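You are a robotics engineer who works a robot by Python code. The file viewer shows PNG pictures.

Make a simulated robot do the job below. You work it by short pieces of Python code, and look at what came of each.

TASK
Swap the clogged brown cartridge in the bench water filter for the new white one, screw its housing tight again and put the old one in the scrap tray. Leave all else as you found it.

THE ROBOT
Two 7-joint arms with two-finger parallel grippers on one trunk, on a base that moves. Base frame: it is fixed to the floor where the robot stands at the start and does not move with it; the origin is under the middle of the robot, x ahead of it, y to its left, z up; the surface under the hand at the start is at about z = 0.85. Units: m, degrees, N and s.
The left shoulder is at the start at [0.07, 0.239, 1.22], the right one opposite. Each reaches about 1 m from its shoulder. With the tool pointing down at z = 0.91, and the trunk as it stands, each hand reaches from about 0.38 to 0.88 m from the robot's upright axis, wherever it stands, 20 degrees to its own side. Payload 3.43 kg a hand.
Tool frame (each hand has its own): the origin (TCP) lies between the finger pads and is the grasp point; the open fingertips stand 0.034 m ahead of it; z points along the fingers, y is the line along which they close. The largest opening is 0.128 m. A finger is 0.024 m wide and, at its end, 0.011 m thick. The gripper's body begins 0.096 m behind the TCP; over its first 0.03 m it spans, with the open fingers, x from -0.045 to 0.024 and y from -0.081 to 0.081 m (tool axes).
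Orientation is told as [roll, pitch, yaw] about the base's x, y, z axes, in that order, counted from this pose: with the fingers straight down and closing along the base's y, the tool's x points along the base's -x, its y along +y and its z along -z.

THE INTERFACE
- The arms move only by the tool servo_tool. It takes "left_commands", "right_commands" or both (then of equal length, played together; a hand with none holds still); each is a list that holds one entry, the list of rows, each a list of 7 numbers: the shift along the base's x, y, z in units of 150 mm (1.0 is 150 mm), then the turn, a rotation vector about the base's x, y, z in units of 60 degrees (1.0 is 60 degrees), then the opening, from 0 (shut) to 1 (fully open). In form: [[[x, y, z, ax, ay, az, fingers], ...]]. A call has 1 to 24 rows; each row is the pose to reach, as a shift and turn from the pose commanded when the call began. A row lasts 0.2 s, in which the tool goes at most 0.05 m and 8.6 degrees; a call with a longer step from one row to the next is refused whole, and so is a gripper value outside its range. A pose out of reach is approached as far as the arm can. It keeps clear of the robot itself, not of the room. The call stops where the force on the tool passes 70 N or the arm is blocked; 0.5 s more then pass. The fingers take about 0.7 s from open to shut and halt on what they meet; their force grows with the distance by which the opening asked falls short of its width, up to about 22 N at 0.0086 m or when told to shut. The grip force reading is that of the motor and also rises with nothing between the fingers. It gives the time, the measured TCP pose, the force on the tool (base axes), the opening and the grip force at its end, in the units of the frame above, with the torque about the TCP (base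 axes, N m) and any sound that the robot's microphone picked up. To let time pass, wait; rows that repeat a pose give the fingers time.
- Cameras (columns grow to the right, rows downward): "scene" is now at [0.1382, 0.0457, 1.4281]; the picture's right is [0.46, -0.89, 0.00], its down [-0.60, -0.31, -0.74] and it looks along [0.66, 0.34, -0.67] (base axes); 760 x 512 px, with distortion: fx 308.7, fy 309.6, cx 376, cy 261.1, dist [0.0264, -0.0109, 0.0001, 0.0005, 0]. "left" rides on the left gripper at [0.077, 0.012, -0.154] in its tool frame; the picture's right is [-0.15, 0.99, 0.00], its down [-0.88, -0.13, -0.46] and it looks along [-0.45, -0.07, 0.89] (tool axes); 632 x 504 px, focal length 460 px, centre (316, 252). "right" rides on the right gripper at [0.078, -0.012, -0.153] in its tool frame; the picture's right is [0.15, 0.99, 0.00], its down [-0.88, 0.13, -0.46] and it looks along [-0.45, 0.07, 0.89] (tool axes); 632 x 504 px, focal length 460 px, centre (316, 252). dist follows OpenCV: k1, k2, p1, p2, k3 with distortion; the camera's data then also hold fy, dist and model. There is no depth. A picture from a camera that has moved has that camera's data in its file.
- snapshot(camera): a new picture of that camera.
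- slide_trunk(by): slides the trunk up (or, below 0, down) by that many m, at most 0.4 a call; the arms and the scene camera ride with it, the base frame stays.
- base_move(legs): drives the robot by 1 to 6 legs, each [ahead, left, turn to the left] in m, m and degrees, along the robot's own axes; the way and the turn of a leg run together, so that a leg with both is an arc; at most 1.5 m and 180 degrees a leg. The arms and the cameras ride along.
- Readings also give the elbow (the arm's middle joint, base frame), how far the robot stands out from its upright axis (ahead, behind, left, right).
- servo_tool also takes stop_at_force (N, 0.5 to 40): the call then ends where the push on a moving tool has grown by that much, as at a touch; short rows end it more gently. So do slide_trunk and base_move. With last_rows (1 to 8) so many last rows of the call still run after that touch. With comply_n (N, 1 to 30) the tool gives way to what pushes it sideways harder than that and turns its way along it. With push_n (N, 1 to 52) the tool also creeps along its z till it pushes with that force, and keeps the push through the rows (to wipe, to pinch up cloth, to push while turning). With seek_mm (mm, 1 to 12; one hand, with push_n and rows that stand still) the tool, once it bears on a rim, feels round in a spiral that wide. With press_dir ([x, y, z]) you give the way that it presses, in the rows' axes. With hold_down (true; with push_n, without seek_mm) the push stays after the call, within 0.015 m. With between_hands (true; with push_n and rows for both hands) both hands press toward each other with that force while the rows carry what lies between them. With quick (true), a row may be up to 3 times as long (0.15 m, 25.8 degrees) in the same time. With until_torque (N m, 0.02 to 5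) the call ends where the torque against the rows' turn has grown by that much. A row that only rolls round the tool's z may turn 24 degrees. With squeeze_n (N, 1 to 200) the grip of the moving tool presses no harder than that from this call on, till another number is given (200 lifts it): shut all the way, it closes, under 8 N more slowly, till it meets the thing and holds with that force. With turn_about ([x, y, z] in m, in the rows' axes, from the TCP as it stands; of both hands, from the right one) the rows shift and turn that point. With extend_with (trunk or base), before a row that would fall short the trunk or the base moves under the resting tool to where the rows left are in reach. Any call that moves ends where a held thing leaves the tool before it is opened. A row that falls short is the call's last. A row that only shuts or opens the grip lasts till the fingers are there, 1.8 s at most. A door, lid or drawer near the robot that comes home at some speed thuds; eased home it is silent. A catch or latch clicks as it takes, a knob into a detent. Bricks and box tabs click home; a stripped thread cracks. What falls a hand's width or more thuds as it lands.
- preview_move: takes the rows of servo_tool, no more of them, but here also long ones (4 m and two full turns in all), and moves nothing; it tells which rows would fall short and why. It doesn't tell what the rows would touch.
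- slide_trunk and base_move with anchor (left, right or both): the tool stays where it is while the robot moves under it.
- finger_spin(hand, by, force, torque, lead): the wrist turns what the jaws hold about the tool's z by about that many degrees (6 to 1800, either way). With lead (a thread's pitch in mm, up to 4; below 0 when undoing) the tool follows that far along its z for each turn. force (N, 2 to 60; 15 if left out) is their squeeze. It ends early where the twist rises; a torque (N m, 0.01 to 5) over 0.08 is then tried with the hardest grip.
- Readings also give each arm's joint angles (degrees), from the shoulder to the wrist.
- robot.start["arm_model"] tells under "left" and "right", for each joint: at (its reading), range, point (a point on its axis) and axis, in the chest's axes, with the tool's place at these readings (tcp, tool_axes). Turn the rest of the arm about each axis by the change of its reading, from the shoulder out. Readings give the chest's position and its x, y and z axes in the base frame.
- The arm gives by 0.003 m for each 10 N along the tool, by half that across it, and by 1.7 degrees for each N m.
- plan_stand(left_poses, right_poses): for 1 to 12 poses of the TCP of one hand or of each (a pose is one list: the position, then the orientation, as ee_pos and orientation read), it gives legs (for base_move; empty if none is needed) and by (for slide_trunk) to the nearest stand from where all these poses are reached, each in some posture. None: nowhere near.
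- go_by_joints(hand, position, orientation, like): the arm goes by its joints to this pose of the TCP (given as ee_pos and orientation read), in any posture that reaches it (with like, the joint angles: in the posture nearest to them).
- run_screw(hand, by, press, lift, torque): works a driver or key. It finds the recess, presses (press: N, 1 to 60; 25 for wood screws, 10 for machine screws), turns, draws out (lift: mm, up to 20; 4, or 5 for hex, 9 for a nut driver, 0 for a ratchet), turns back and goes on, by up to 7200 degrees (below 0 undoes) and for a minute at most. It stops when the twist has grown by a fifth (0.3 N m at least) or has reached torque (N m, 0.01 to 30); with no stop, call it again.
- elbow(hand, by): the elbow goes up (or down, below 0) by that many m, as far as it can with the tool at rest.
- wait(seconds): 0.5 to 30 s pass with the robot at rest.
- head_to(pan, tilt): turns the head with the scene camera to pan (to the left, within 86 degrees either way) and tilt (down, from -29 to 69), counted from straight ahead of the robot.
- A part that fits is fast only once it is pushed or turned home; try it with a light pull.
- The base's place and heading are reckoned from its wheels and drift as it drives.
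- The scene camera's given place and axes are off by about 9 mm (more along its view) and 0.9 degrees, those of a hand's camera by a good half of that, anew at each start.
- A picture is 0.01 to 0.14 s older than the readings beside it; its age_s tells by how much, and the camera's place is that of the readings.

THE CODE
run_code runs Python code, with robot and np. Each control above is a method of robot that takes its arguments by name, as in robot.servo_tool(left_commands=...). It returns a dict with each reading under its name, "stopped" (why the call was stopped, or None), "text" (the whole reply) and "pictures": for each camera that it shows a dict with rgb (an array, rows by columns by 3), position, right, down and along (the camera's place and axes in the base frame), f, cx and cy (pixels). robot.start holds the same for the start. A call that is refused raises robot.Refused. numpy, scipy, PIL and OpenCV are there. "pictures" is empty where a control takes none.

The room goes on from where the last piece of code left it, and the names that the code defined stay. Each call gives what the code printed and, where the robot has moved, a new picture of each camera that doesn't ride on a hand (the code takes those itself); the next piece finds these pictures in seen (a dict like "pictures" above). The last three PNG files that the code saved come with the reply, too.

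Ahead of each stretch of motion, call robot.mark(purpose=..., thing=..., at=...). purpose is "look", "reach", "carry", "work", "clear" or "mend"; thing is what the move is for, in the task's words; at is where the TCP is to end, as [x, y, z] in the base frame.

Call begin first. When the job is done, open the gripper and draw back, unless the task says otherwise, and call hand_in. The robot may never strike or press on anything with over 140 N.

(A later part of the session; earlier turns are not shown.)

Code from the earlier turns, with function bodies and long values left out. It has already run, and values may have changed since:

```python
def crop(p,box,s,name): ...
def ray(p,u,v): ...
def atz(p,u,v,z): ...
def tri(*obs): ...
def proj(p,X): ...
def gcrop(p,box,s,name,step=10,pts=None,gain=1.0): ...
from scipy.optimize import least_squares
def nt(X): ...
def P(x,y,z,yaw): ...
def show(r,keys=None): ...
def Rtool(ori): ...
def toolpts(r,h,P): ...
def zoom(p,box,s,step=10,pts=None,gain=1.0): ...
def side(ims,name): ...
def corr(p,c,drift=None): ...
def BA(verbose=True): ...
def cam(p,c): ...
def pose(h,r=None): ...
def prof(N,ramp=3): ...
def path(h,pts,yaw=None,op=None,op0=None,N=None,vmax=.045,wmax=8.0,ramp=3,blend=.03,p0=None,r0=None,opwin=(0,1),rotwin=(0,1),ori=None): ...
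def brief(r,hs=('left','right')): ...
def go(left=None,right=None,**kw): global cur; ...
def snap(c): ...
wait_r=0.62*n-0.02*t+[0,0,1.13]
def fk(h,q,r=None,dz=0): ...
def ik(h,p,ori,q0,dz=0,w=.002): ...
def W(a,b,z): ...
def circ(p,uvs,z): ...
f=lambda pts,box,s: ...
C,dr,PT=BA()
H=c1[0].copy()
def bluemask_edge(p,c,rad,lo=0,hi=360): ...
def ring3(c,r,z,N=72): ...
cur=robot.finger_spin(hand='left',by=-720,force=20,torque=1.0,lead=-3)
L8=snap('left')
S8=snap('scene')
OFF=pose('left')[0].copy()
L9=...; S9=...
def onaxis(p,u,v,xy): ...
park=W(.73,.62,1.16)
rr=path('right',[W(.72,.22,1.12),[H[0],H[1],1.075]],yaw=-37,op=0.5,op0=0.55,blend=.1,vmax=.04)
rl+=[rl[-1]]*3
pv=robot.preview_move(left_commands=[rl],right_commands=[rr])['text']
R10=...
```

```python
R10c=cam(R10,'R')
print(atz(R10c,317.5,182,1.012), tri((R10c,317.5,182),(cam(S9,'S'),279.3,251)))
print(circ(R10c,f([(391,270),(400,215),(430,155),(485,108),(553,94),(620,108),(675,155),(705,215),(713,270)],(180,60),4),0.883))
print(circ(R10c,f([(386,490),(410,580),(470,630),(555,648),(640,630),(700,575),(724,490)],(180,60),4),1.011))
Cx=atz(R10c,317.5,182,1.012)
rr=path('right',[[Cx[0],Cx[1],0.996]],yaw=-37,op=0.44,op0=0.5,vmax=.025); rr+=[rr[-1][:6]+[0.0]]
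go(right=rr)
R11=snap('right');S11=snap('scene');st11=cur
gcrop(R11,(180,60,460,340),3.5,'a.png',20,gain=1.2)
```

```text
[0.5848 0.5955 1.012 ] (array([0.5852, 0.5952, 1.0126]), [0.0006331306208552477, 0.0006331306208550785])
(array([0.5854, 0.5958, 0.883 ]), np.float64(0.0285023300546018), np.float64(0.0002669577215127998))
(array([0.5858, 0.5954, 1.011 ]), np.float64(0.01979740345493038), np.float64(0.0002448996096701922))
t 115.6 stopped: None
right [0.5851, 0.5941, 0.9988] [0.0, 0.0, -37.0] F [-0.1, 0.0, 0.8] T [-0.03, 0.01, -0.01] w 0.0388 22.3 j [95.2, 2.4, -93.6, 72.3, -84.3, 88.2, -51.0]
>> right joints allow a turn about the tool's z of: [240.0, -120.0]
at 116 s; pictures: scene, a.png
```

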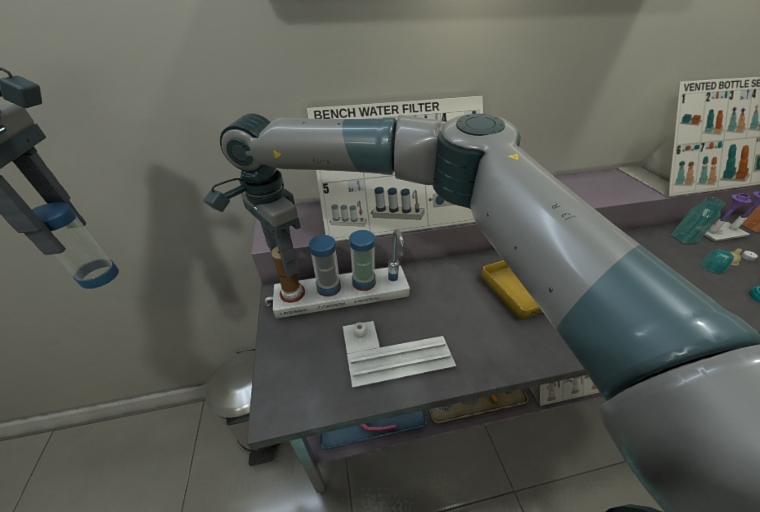

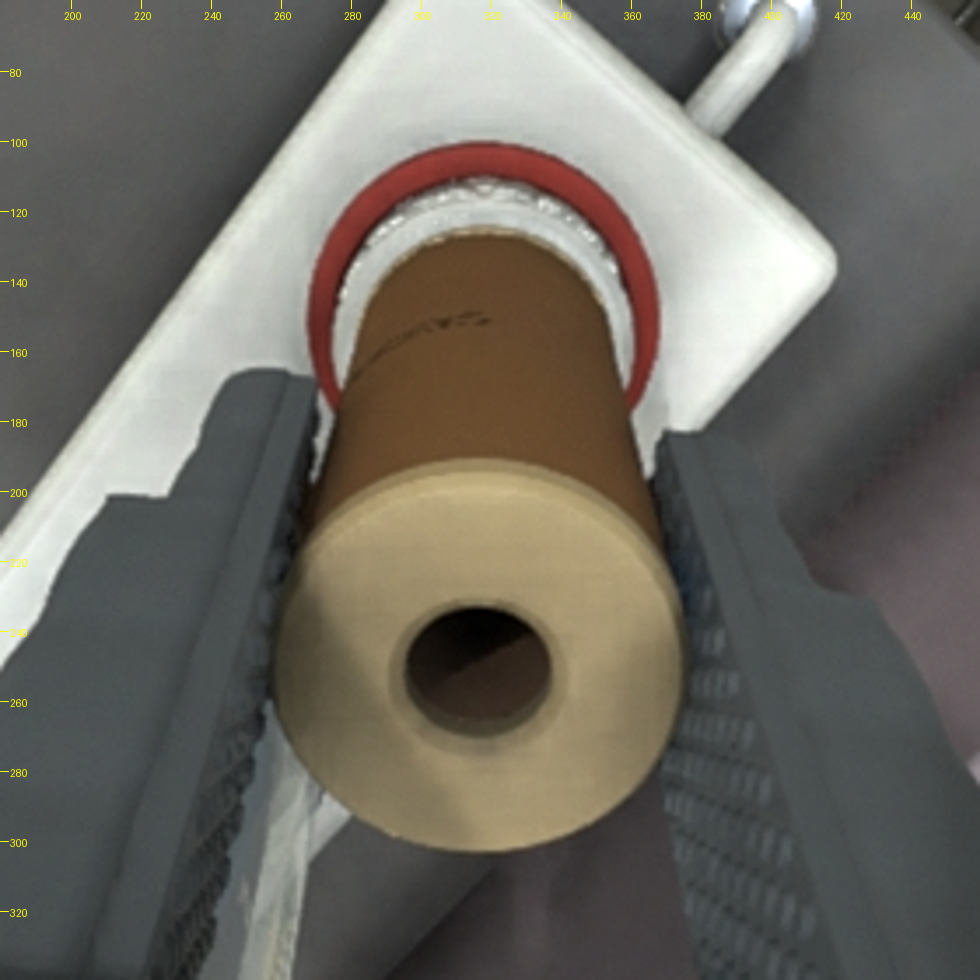

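```python
SEAT=pose('right')[0].copy()
robot.mark(purpose='work',thing='clogged brown cartridge',at=[float(SEAT[0]),float(SEAT[1]),1.045])
go(right=path('right',[SEAT+[0,0,0.045]],op=0,vmax=.006,ramp=2),stop_at_force=25)
R12=snap('right');S12=snap('scene');st12=cur
side([zoom(R12,(230,60,400,320),3.5,20,gain=1.2),zoom(S12,(255,220,335,320),8,10,gain=1.5)],'a.png')
```

```text
t 118.1 stopped: None
right [0.5865, 0.5958, 1.0447] [0.0, 0.1, -37.0] F [-0.2, 0.5, -0.8] T [0.02, 0.01, 0.02] w 0.0388 22.0 j [98.4, 2.2, -91.5, 71.1, -81.8, 91.3, -51.6]
>> right joints allow a turn about the tool's z of: [230.0, -120.0]
at 118 s; pictures: scene, a.png
```

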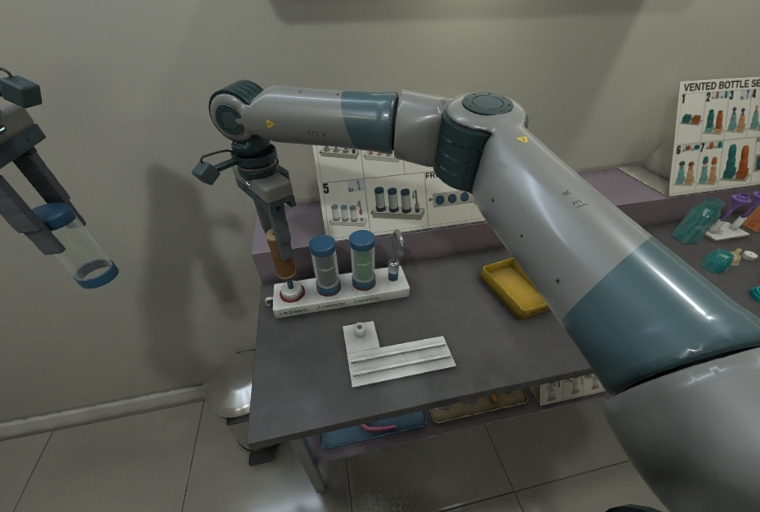

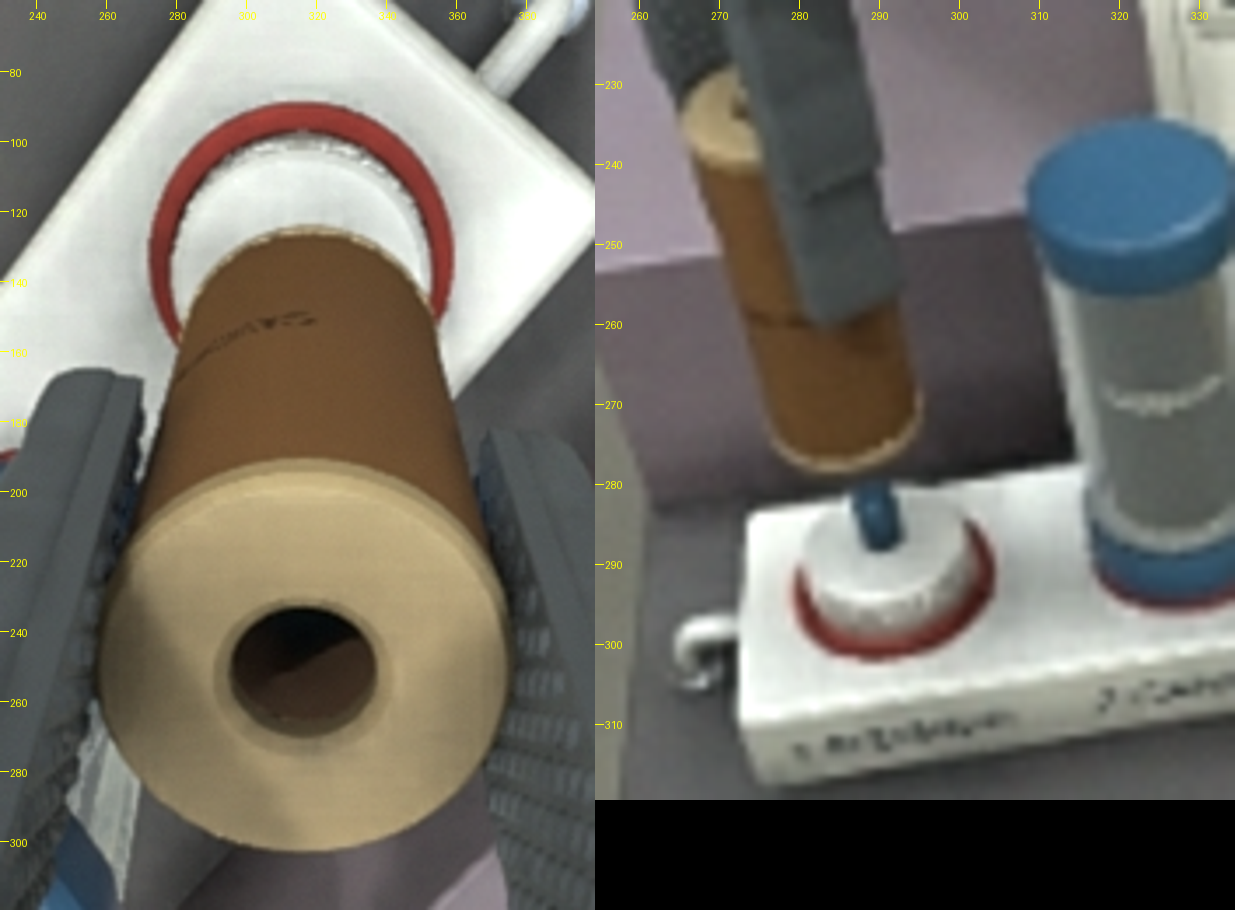

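```python
print('spigot top',onaxis(cam(S12,'S'),289,281,H),'neck top',onaxis(cam(S12,'S'),290.3,286.7,H))
T=np.mean([PT[k] for k in ('t1','t2','t3','t4')],0); print(T,nt(T))
rr=path('right',[W(.64,.31,1.055),W(.62,0.0,1.055),[T[0],T[1],1.04],[T[0],T[1],0.965]],yaw=-37,op=0,blend=[.08,.1,.05],vmax=.042)
pv=robot.preview_move(right_commands=[rr])['text'];print(len(rr),pv)
robot.mark(purpose='carry',thing='clogged brown cartridge to the scrap tray',at=[float(T[0]),float(T[1]),0.949])
if pv.startswith('every'):
    go(right=rr)
    if cur['stopped'] is None:
        go(right=[[0,0,-z/150,0,0,0,0] for z in np.arange(3,27.1,3)],stop_at_force=3)
    R13=snap('right');S13=snap('scene');st13=cur
    side([zoom(R13,(130,0,500,370),1.8,20,gain=1.2),zoom(S13,(460,200,620,330),4.5,10,gain=1.5)],'a.png')
```

```text
spigot top (array([0.5857, 0.5953, 0.922 ]), np.float64(0.0013058244172684137)) neck top (array([0.5853, 0.5958, 0.9035]), np.float64(0.001958492493618415))
[0.7176 0.0735 0.8851] [ 0.69   -0.2104  0.8851]
20 every row is in reach
t 123.2 stopped: None
right [0.7169, 0.0712, 0.9654] [-0.1, -0.2, -36.8] F [0.0, -0.7, -0.6] T [0.01, -0.01, 0.0] w 0.0388 21.5 j [91.0, 66.0, -92.6, 101.3, -90.2, 88.1, -85.5]
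>> right joints allow a turn about the tool's z of: [250.0, -80.0]
t 125.2 stopped: stopped in row 7 (right hand): the force on the tool changed by as much as was asked; the commanded pose now lies on the row's line, as far along as the tool got
right [0.7161, 0.0743, 0.9499] [-0.1, -0.1, -36.8] F [-0.2, -0.6, -0.2] T [0.02, 0.02, 0.0] w 0.0388 22.0 j [89.3, 65.8, -92.8, 101.1, -91.1, 86.5, -85.3]
>> right joints allow a turn about the tool's z of: [250.0, -80.0]
>> stopped in row 7 (right hand): the force on the tool changed by as much as was asked; the commanded pose now lies on the row's line, as far along as the tool got
at 125 s; pictures: scene, a.png
```

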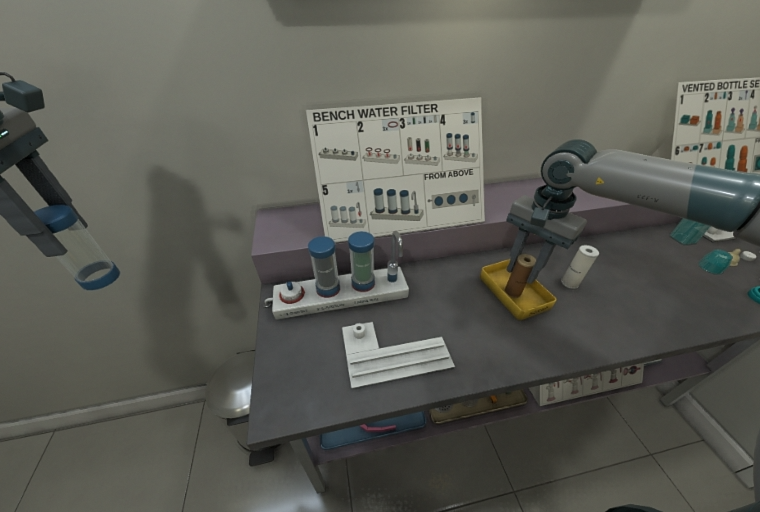

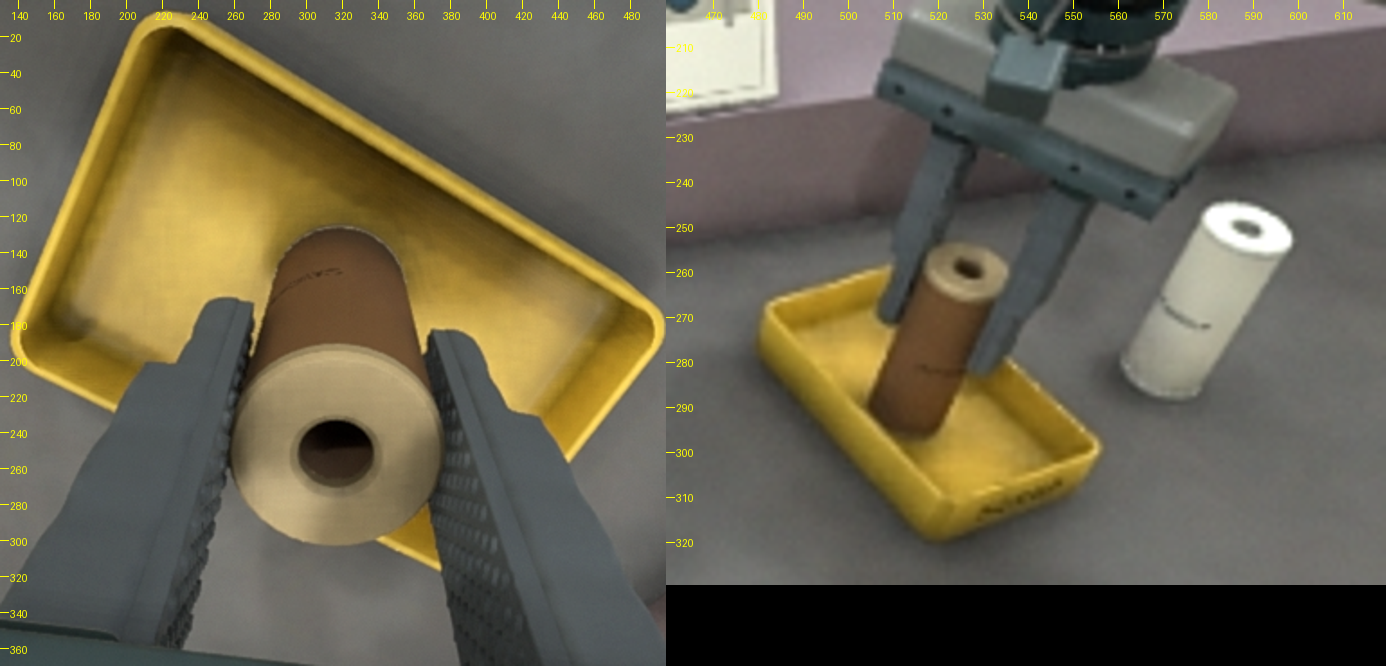

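```python
P0=pose('right')[0]; Nw=PT['new'].copy()
robot.mark(purpose='clear',thing='clogged brown cartridge',at=[float(P0[0]),float(P0[1]),1.03])
go(right=[[0,0,0,0,0,0,0.52]])
robot.mark(purpose='reach',thing='new white cartridge',at=[float(Nw[0]),float(Nw[1]),0.946])
rr=path('right',[[P0[0],P0[1],1.04],[Nw[0],Nw[1],1.035],[Nw[0],Nw[1],1.018]],yaw=-37,op=0.52,blend=[.03,.03],vmax=.035)
go(right=rr)
R14=snap('right');S14=snap('scene');st14=cur
gcrop(R14,(180,0,460,300),3.5,'a.png',20,pts=proj(cam(R14,'R'),[Nw]),gain=1.0)
```

```text
t 125.7 stopped: None
right [0.7162, 0.0742, 0.9497] [-0.1, -0.1, -36.8] F [-0.6, -0.5, -0.4] T [0.01, -0.03, 0.0] w 0.067 0.1 j [89.3, 65.8, -92.8, 101.0, -91.1, 86.5, -85.3]
>> right joints allow a turn about the tool's z of: [250.0, -80.0]
t 128.2 stopped: None
right [0.781, -0.0722, 1.0185] [0.4, 0.0, -36.9] F [-0.5, -0.3, -0.6] T [-0.05, 0.04, 0.02] w 0.067 0.0 j [93.7, 71.6, -88.2, 81.7, -89.6, 95.0, -110.6]
>> right joints allow a turn about the tool's z of: [280.0, -60.0]
at 128 s; pictures: scene, a.png
```

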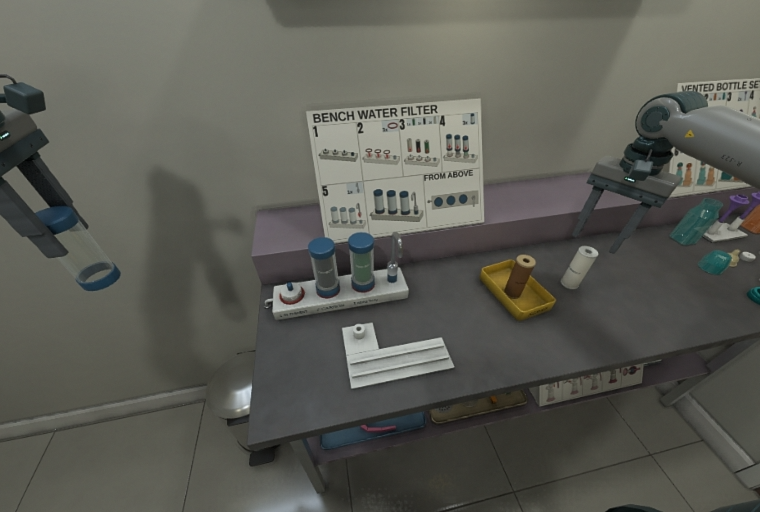

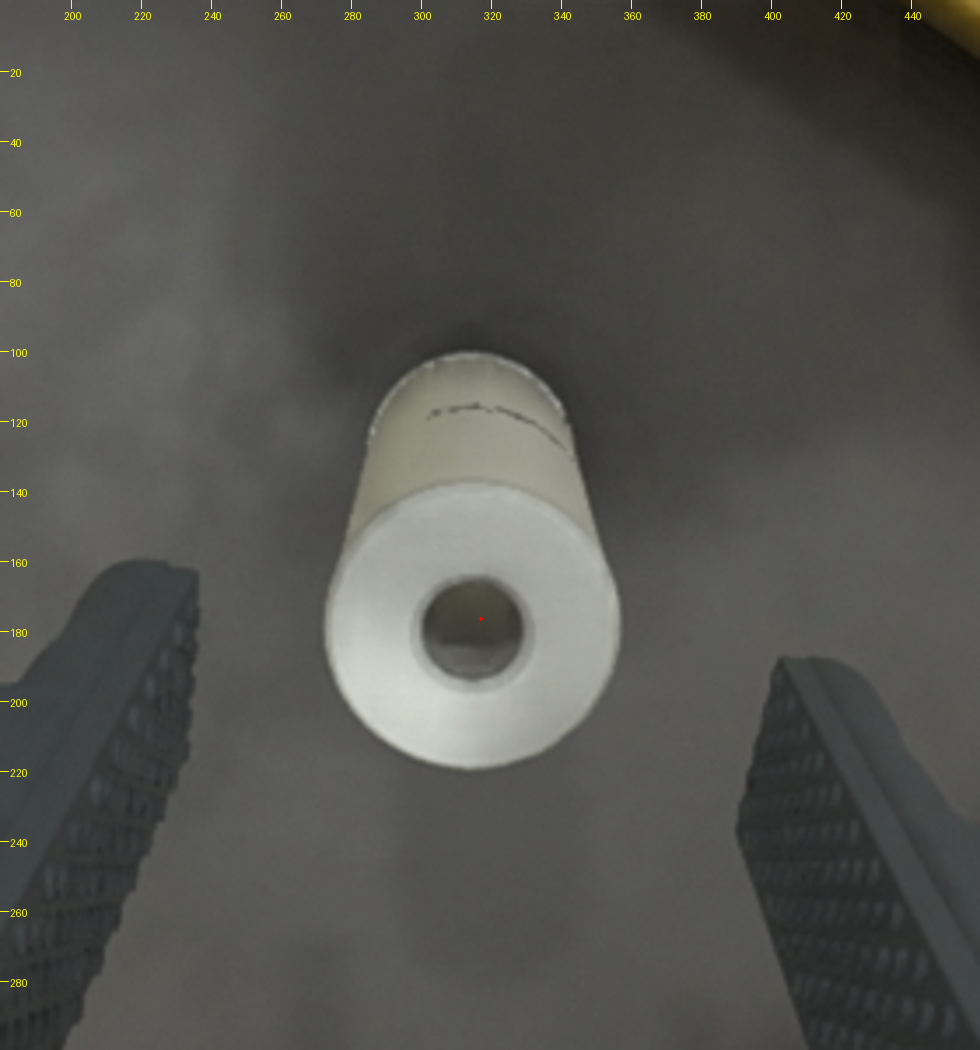

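```python
R14c=cam(R14,'R')
print(circ(R14c,f([(325,625),(345,705),(400,755),(472,770),(545,755),(600,700),(621,625)],(180,0),3.5),0.959))
Nx=atz(R14c,314.5,179.8,0.960); print(Nx)
rr=path('right',[[Nx[0],Nx[1],0.9465]],yaw=-37,op=0.44,op0=0.52,vmax=.025); rr+=[rr[-1][:6]+[0.0]]
go(right=rr)
R15=snap('right');st15=cur
side([zoom(R11,(240,100,400,320),3.6,20,gain=1.2),zoom(R15,(240,100,400,320),3.6,20,gain=1.2)],'a.png')
```

```text
(array([ 0.779 , -0.0721,  0.959 ]), np.float64(0.019629427588127576), np.float64(0.0001711774007522806))
[ 0.7783 -0.0716  0.96  ]
t 130.4 stopped: None
right [0.7754, -0.0719, 0.947] [-0.2, 0.2, -37.2] F [0.5, -0.2, 1.4] T [0.04, 0.0, -0.01] w 0.0383 21.7 j [86.3, 71.9, -89.5, 82.7, -90.7, 86.9, -109.6]
>> right joints allow a turn about the tool's z of: [280.0, -60.0]
at 130 s; pictures: scene, a.png
```

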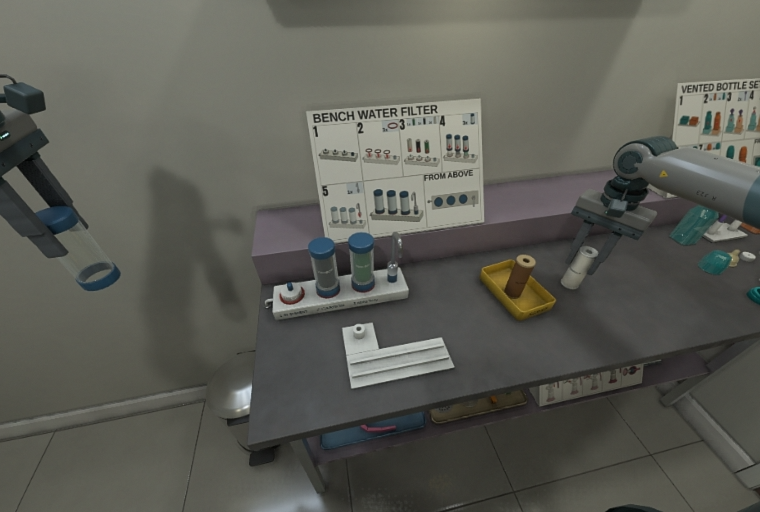

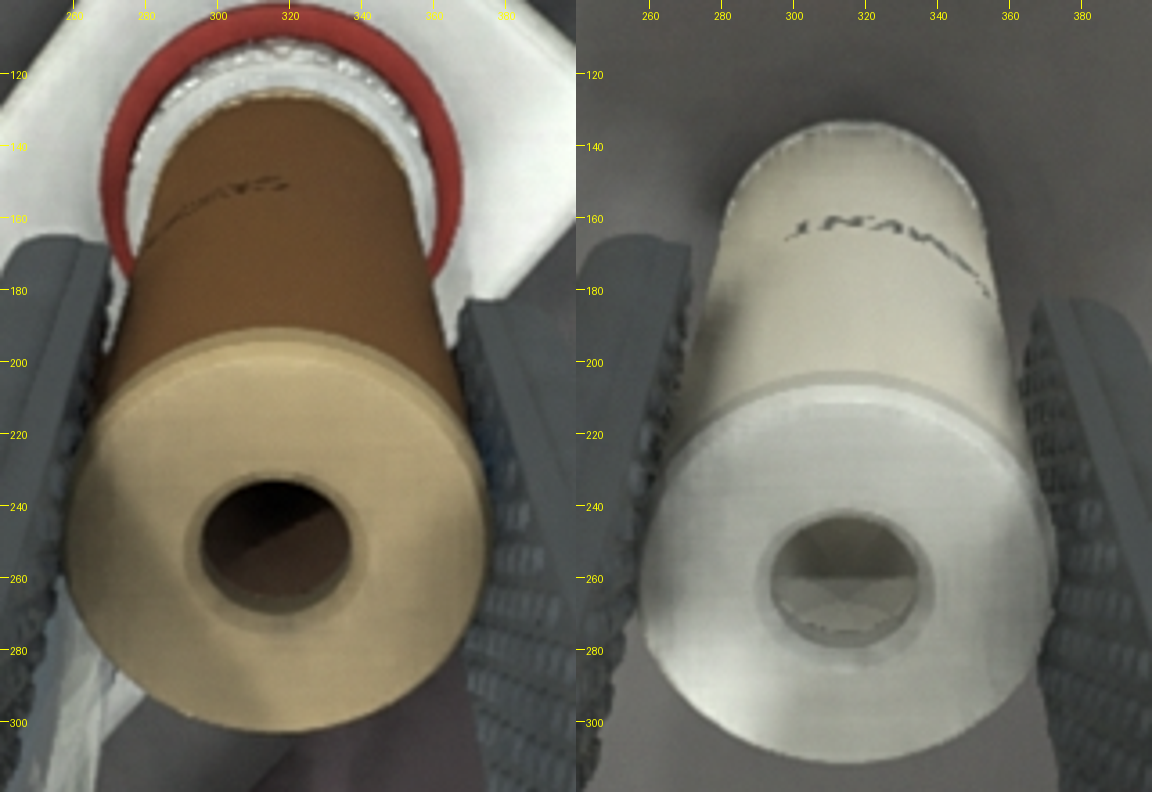

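```python
def intool(p,c,r,h,u,v,zt):
    o,d=ray(cam(p,c),u,v); Rt=Rtool(r[h+'_orientation']); o=Rt.T@(o-np.array(r[h+'_ee_pos'])); d=Rt.T@d
    return o+d*(zt-o[2])/d[2]
o_top=intool(R11,'R',st11,'right',316,251.3,-0.0138); n_top=intool(R15,'R',st15,'right',314.1,261.3,-0.013)
o_bot=intool(R11,'R',st11,'right',317.7,124,0.096); n_bot=intool(R15,'R',st15,'right',316.7,133,0.097)
print(o_top,n_top,o_bot,n_bot)
dT=(n_bot-o_bot)*[1,1,0]; Rt=Rtool([0,0,-37]); print(dT,Rt@dT)
INS=SEAT-Rt@dT; print('insert TCP',INS)
P0=pose('right')[0]
rr=path('right',[[P0[0],P0[1],1.10],W(.62,-.17,1.10),W(.62,0.05,1.06),W(.64,.32,1.055),[INS[0],INS[1],1.055],[INS[0],INS[1],1.032]],yaw=-37,op=0,blend=[.06,.08,.08,.08,.015],vmax=.049,ramp=2.6)
print(len(rr))
for r_ in rr: print(nt(P0+np.array(r_[:3])*.15))
```

```text
[ 0.002  -0.0004 -0.0138] [-0.0011  0.0008 -0.013 ] [ 0.0203 -0.0019  0.096 ] [ 0.016  -0.0003  0.097 ]
[-0.0043  0.0016  0.    ] [ 0.0044 -0.0014  0.    ]
insert TCP [0.5807 0.5955 0.9988]
22
[ 0.687  -0.3668  0.9599]
[ 0.687  -0.3668  0.9912]
[ 0.687  -0.3668  1.0391]
[ 0.6825 -0.3536  1.0837]
[ 0.6684 -0.3123  1.0999]
[ 0.653 -0.267  1.1  ]
[ 0.6382 -0.2215  1.0996]
[ 0.6274 -0.1749  1.0969]
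[ 0.6214 -0.1278  1.0915]
[ 0.62   -0.0806  1.0837]
[ 0.62   -0.0335  1.0752]
[0.6204 0.0138 1.0675]
[0.6219 0.0613 1.0622]
[0.6245 0.109  1.0591]
[0.6279 0.1568 1.058 ]
[0.6314 0.2045 1.0571]
[0.6354 0.2522 1.0563]
[0.6514 0.2969 1.0554]
[0.6914 0.3208 1.055 ]
[0.7392 0.3231 1.055 ]
[0.7656 0.3239 1.0449]
[0.7661 0.3239 1.032 ]
at 130 s; pictures: none, as the robot has not moved
```

```python
pv=robot.preview_move(right_commands=[rr])['text'];print(len(rr),pv)
robot.mark(purpose='carry',thing='new white cartridge',at=[float(x) for x in INS])
if pv.startswith('every'):
    go(right=rr)
    R16=snap('right');S16=snap('scene');st16=cur
    side([zoom(R16,(240,70,400,320),3.6,20,gain=1.1),zoom(S16,(260,230,325,315),9.5,10,gain=1.4)],'a.png')
```

```text
22 every row is in reach
t 136.1 stopped: None
right [0.5815, 0.5963, 1.0313] [0.0, -0.1, -37.2] F [0.3, 0.8, -0.2] T [-0.02, 0.02, 0.0] w 0.0383 21.8 j [96.4, 2.0, -90.8, 72.0, -84.0, 91.3, -50.4]
>> right joints allow a turn about the tool's z of: [240.0, -120.0]
at 136 s; pictures: scene, a.png
```

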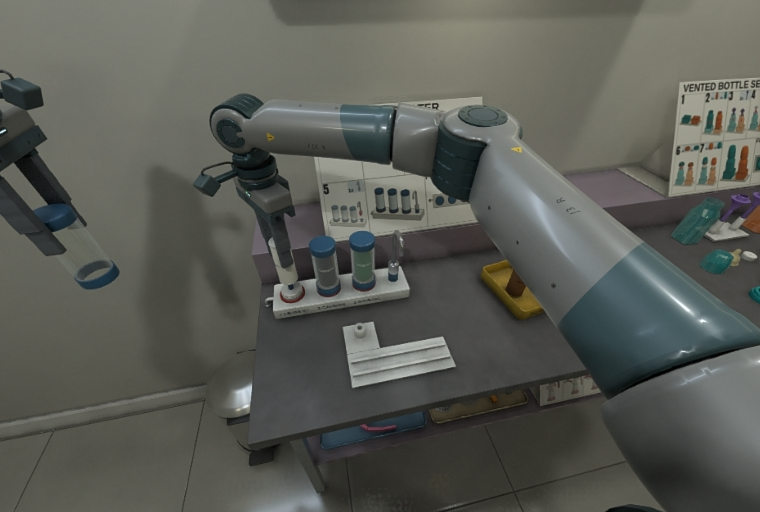

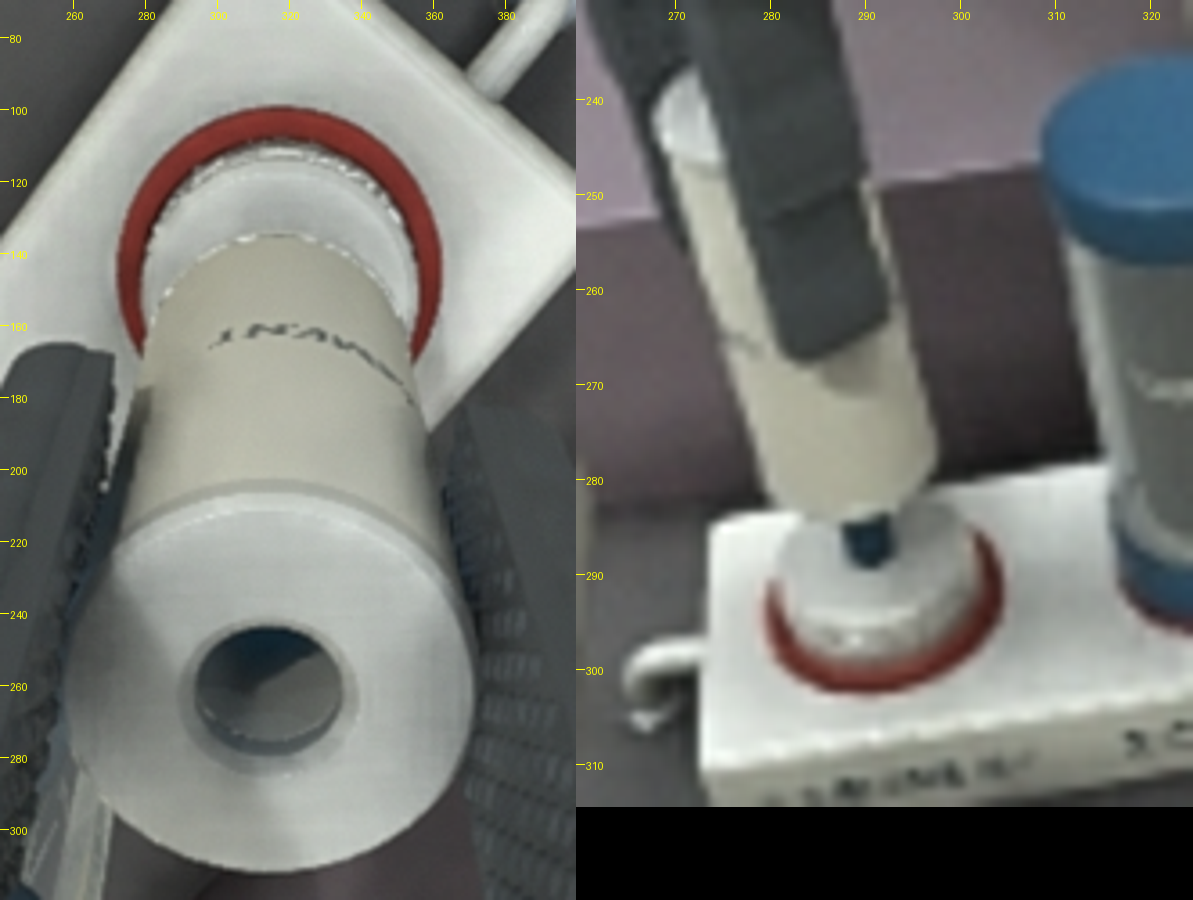

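```python
from scipy.ndimage import map_coordinates, gaussian_filter
def edgefit(p,c,ctr,r0,z,chan,a0,a1,dr=.003,sign=-1):
    q=cam(p,c); img=gaussian_filter(chan(p['rgb'].astype(float)),0.6); ctr=np.array(ctr[:2],float)
    base=np.arctan2(q['position'][1]-ctr[1],q['position'][0]-ctr[0])
    for it in range(2):
        pts=[]
        for a in base+np.radians(np.linspace(a0,a1,40)):
            rs=np.linspace(r0-dr,r0+dr,61); X=np.c_[ctr[0]+rs*np.cos(a),ctr[1]+rs*np.sin(a),np.full(61,z)]
            uv=proj(q,X); v=map_coordinates(img,[uv[:,1],uv[:,0]],order=3); g=np.gradient(v)*sign
            pts.append(X[np.argmax(g),:2])
        pts=np.array(pts); s=least_squares(lambda x:np.linalg.norm(pts-x,axis=1)-r0,ctr,loss='soft_l1',f_scale=.0002); ctr=s.x
    return ctr,round(float(np.median(np.abs(s.fun))),5)
red=lambda a:a[...,0]-(a[...,1]+a[...,2])/2
yel=lambda a:a[...,0]-a[...,2]
ax=[0.5855,0.5955]
for nm,p,r_ in (('R11',R11,st11),('R12',R12,st12),('R16',R16,st16)):
    rg=edgefit(p,'R',ax,0.0285,0.883,red,-100,100)
    zb=r_['right_ee_pos'][2]-(0.096 if nm!='R16' else 0.097)
    cb=edgefit(p,'R',ax,0.0196,zb,yel,-65,65)
    print(nm,rg,cb,(cb[0]-rg[0])*1000)
print(intool(R16,'R',st16,'right',314.1,261.5,-0.013))
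```

```text
R11 (array([0.5852, 0.5954]), 0.0001) (array([0.585 , 0.5956]), 5e-05) [-0.1706  0.1616]
R12 (array([0.5857, 0.5952]), 5e-05) (array([0.5862, 0.5962]), 3e-05) [0.5155 0.9885]
R16 (array([0.5852, 0.5963]), 9e-05) (array([0.5861, 0.5949]), 0.0001) [ 0.9522 -1.3241]
[-0.0008  0.0002 -0.013 ]
at 136 s; pictures: none, as the robot has not moved
```

```python
robot.mark(purpose='work',thing='new white cartridge onto the spigot',at=[float(x) for x in INS])
rows=[[-0.8/150*min(1,k/1.5),1.2/150*min(1,k/1.5),-z/150,0,0,0,0] for k,z in enumerate(np.arange(3,39.1,3),1)]
go(right=rows,stop_at_force=7)
R17=snap('right');S17=snap('scene');st17=cur
side([zoom(R17,(240,70,400,320),3.6,20,gain=1.1),zoom(S17,(260,230,325,315),9.5,10,gain=1.4)],'a.png')
```

```text
t 139.2 stopped: stopped in row 13 (right hand): the force on the tool changed by as much as was asked; the commanded pose now lies on the row's line, as far along as the tool got
right [0.581, 0.5978, 1.0012] [-0.1, -0.1, -37.2] F [0.3, -0.9, 0.6] T [-0.02, -0.01, -0.01] w 0.0383 22.7 j [94.2, 1.9, -92.0, 72.3, -85.7, 89.5, -50.1]
>> right joints allow a turn about the tool's z of: [220.0, -120.0]
>> stopped in row 13 (right hand): the force on the tool changed by as much as was asked; the commanded pose now lies on the row's line, as far along as the tool got
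at 139 s; pictures: scene, a.png
```

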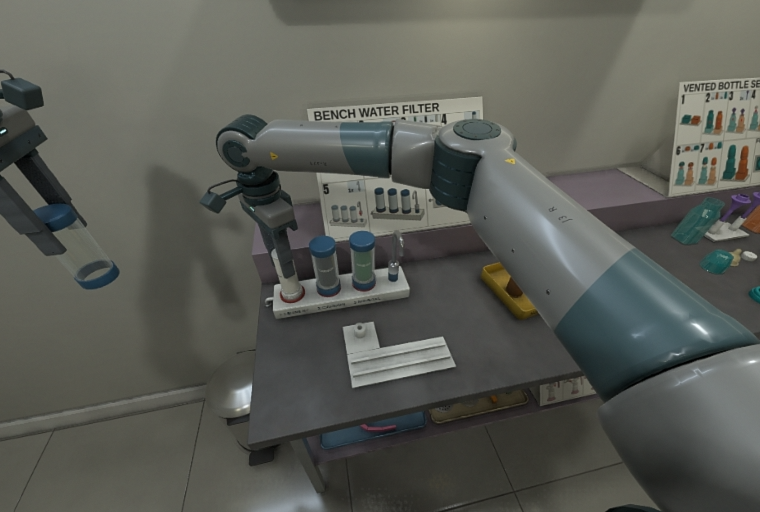

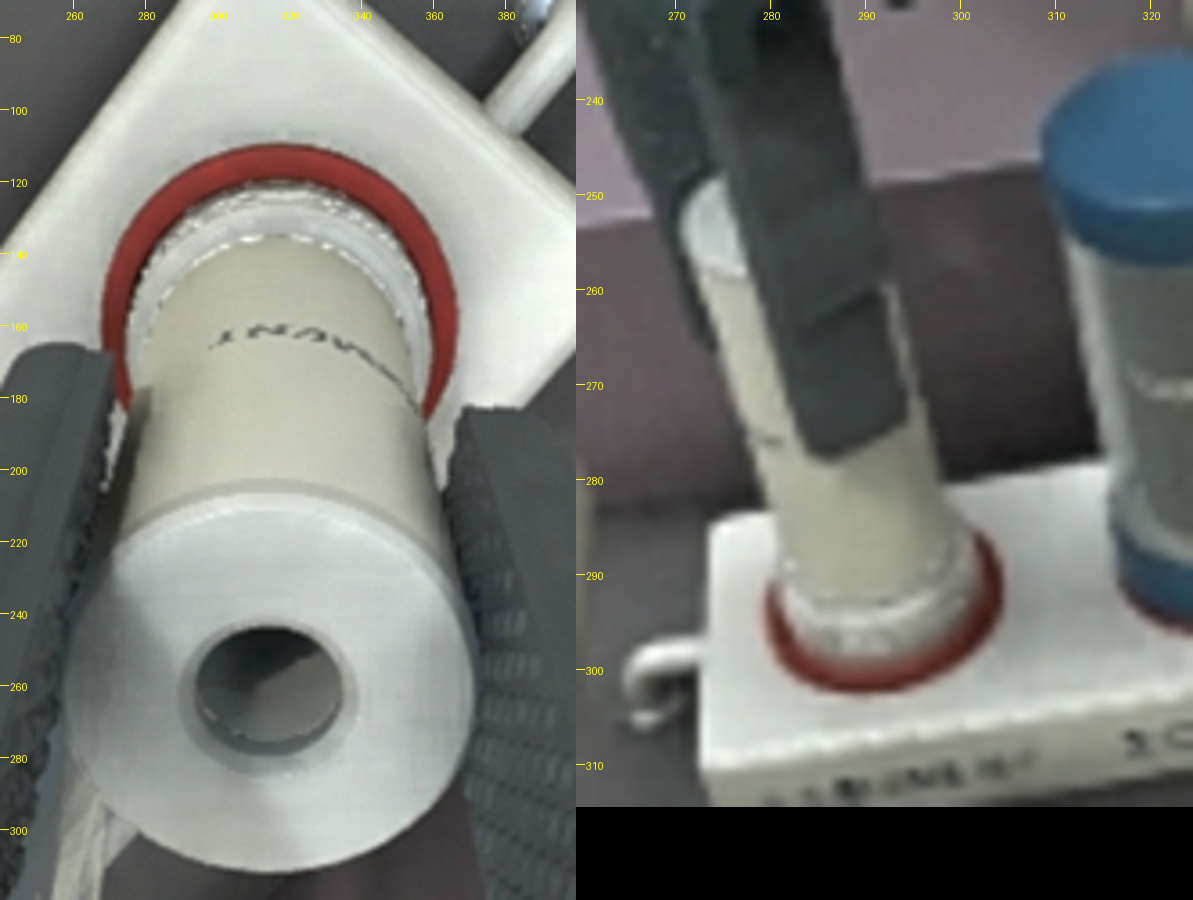

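```python
go(right=[[0,0,0,0,0,0,0]]*5,push_n=16)
R18=snap('right');S18=snap('scene');st18=cur
for nm,p,r_,zo in (('R11',R11,st11,.096),('R17',R17,st17,.097),('R18',R18,st18,.097)):
    rg=edgefit(p,'R',ax,0.0285,0.883,red,-100,100)
    cb=edgefit(p,'R',ax,0.0196,0.903,yel,-65,65)
    print(nm,r_['right_ee_pos'],rg,cb,(cb[0]-rg[0])*1000)
side([zoom(R11,(260,90,380,200),5,20,gain=1.1),zoom(R18,(260,100,380,210),5,20,gain=1.1)],'a.png')
side([zoom(S11,(265,240,315,310),11,10,gain=1.4),zoom(S18,(265,240,315,310),11,10,gain=1.4)],'b.png')
```

```text
t 140.4 stopped: None
right [0.581, 0.5981, 1.0008] [0.3, -0.2, -37.3] F [2.7, 0.6, 14.8] T [-0.03, -0.09, 0.0] w 0.0383 22.3 j [94.1, 1.9, -92.0, 72.4, -86.1, 89.2, -49.9]
>> right joints allow a turn about the tool's z of: [220.0, -120.0]
R11 [0.5851, 0.5941, 0.9988] (array([0.5852, 0.5954]), 0.0001) (array([0.585 , 0.5956]), 7e-05) [-0.1972  0.1664]
R17 [0.581, 0.5978, 1.0012] (array([0.5859, 0.5958]), 9e-05) (array([0.5864, 0.5951]), 0.00012) [ 0.4514 -0.7341]
R18 [0.581, 0.5981, 1.0008] (array([0.5863, 0.5961]), 9e-05) (array([0.5866, 0.5954]), 9e-05) [ 0.3088 -0.6416]
at 140 s; pictures: scene, a.png, b.png
```

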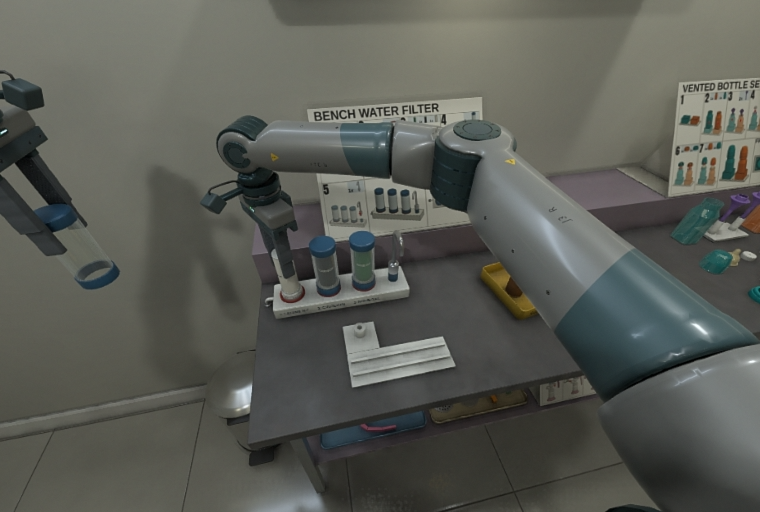

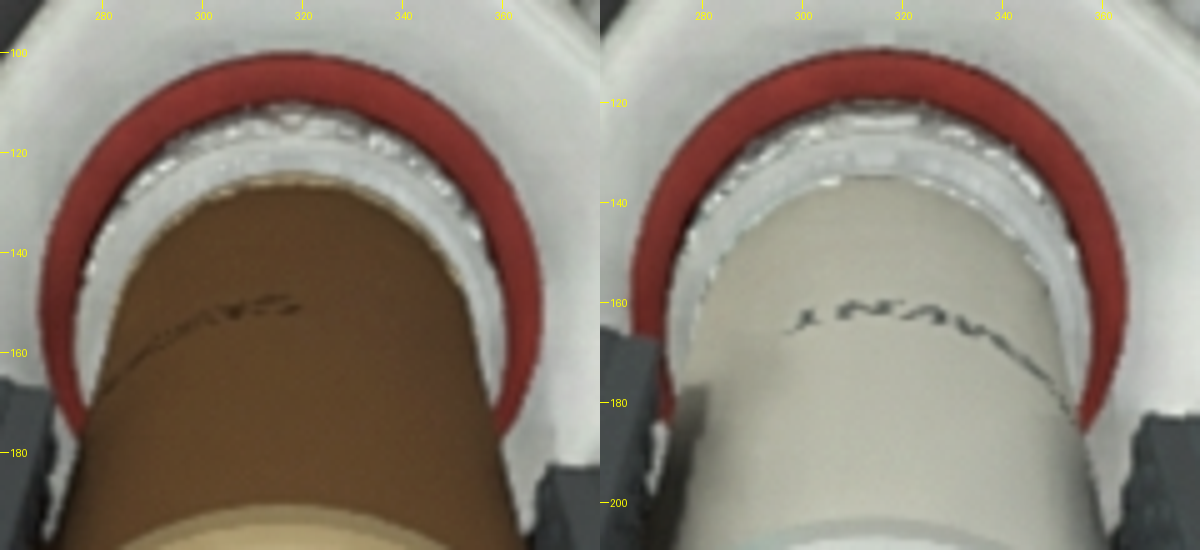

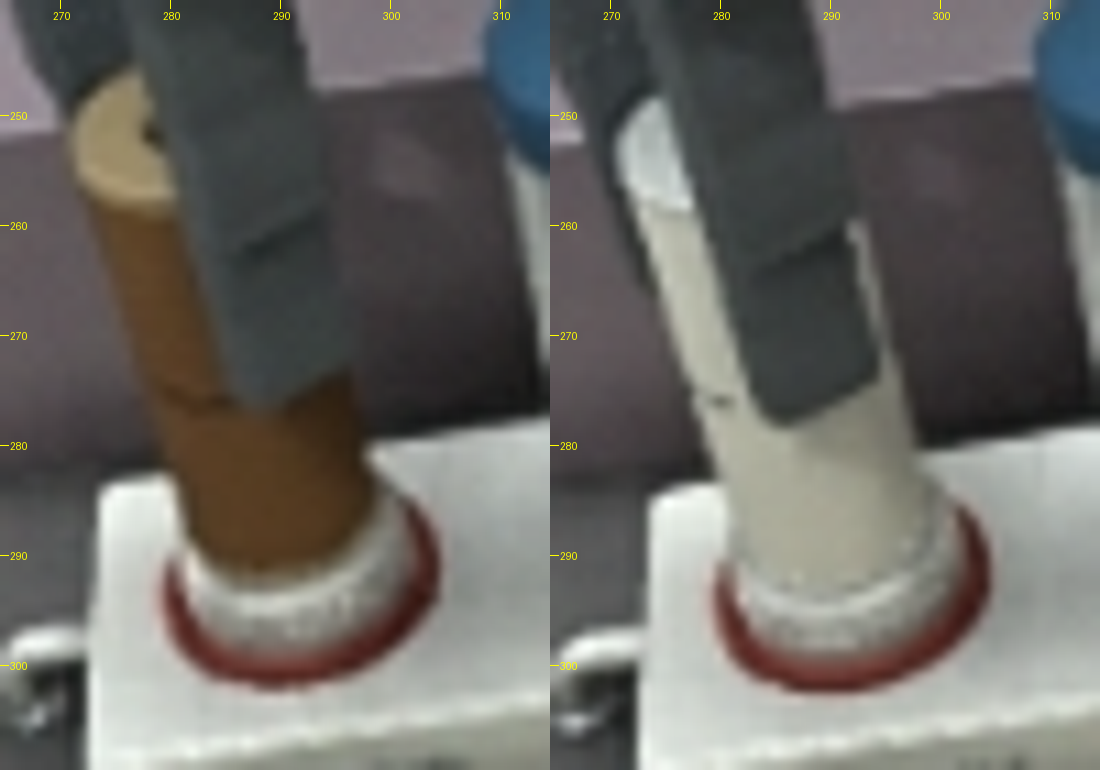

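```python
P0=pose('right')[0]
robot.mark(purpose='clear',thing='new white cartridge',at=[float(x) for x in wait_r])
go(right=[[0,0,3.5/150,0,0,0,0],[0,0,3.5/150,0,0,0,0.46]])
P0=pose('right')[0]
rr=path('right',[[P0[0],P0[1],1.10],W(.68,.2,1.13),wait_r],yaw=-37,op=0.6,op0=0.46,blend=[.03,.08],opwin=(.25,1),vmax=.042)
k=4
rl=[[0,0,0,0,0,0,0]]*k+path('left',[[0.5855,0.5948,1.16]],yaw=112.6,op=0,N=len(rr)-k)
pv=robot.preview_move(left_commands=[rl],right_commands=[rr])['text'];print(len(rr),pv)
PL=pose('left')[0]
for a,b in zip(rl,rr): print(nt(PL+np.array(a[:3])*.15),nt(P0+np.array(b[:3])*.15))
```

```text
t 141.4 stopped: None
right [0.5789, 0.5976, 0.997] [0.1, -0.3, -36.7] F [0.3, 1.1, -0.3] T [0.01, 0.0, 0.03] w 0.0593 0.1 j [93.9, 1.9, -92.3, 72.8, -86.1, 89.1, -50.0]
>> right joints allow a turn about the tool's z of: [220.0, -120.0]
14 every row is in reach
[0.7315 0.6222 1.1612] [0.7652 0.3266 1.0067]
[0.7315 0.6222 1.1612] [0.7652 0.3266 1.0304]
[0.7315 0.6222 1.1612] [0.7652 0.3266 1.0679]
[0.7315 0.6222 1.1612] [0.7549 0.3112 1.1023]
[0.7327 0.6127 1.1612] [0.7322 0.2775 1.1116]
[0.7356 0.5897 1.1611] [0.7098 0.2431 1.1193]
[0.7404 0.5531 1.1609] [0.6902 0.2067 1.125 ]
[0.7456 0.5124 1.1608] [0.6738 0.1685 1.1286]
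[0.7508 0.4718 1.1606] [0.6607 0.129  1.1299]
[0.7561 0.4312 1.1604] [0.6496 0.0887 1.13  ]
[0.7613 0.3905 1.1603] [0.6387 0.0484 1.13  ]
[0.7661 0.3539 1.1601] [0.6288 0.0122 1.13  ]
[0.769  0.3309 1.16  ] [ 0.6226 -0.0106  1.13  ]
[0.7702 0.3214 1.16  ] [ 0.62 -0.02  1.13]
at 141 s; pictures: scene
```

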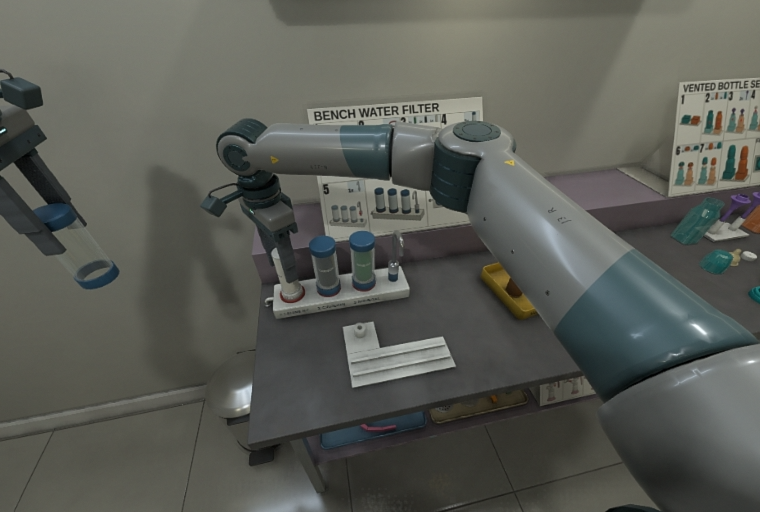

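```python
robot.mark(purpose='carry',thing='housing',at=[0.5855,0.5948,1.02])
go(left=rl,right=rr)
L19=snap('left');S19=snap('scene');st19=cur
side([zoom(L9,(245,60,420,340),3.2,20,gain=1.4),zoom(L19,(245,60,420,340),3.2,20,gain=1.4)],'a.png')
side([zoom(S9,(245,170,325,310),7,10,gain=1.4),zoom(S19,(245,170,325,310),7,10,gain=1.4)],'b.png')
```

```text
t 145.6 stopped: None
left [0.585, 0.5925, 1.1591] [-0.1, 0.1, 112.6] F [-0.8, -0.1, -0.5] T [0.03, -0.02, -0.02] w 0.0556 22.0 j [106.4, 20.8, -87.0, 82.0, 103.9, -100.3, 153.2]
right [0.5802, 0.2215, 1.129] [-0.1, 0.0, -37.3] F [-0.3, -0.1, 0.3] T [-0.02, 0.02, -0.01] w 0.0767 0.1 j [104.8, 51.5, -82.8, 117.9, -72.9, 102.1, -51.5]
>> left joints allow a turn about the tool's z of: [320.0, -20.0]
>> right joints allow a turn about the tool's z of: [230.0, -120.0]
at 146 s; pictures: scene, a.png, b.png
```

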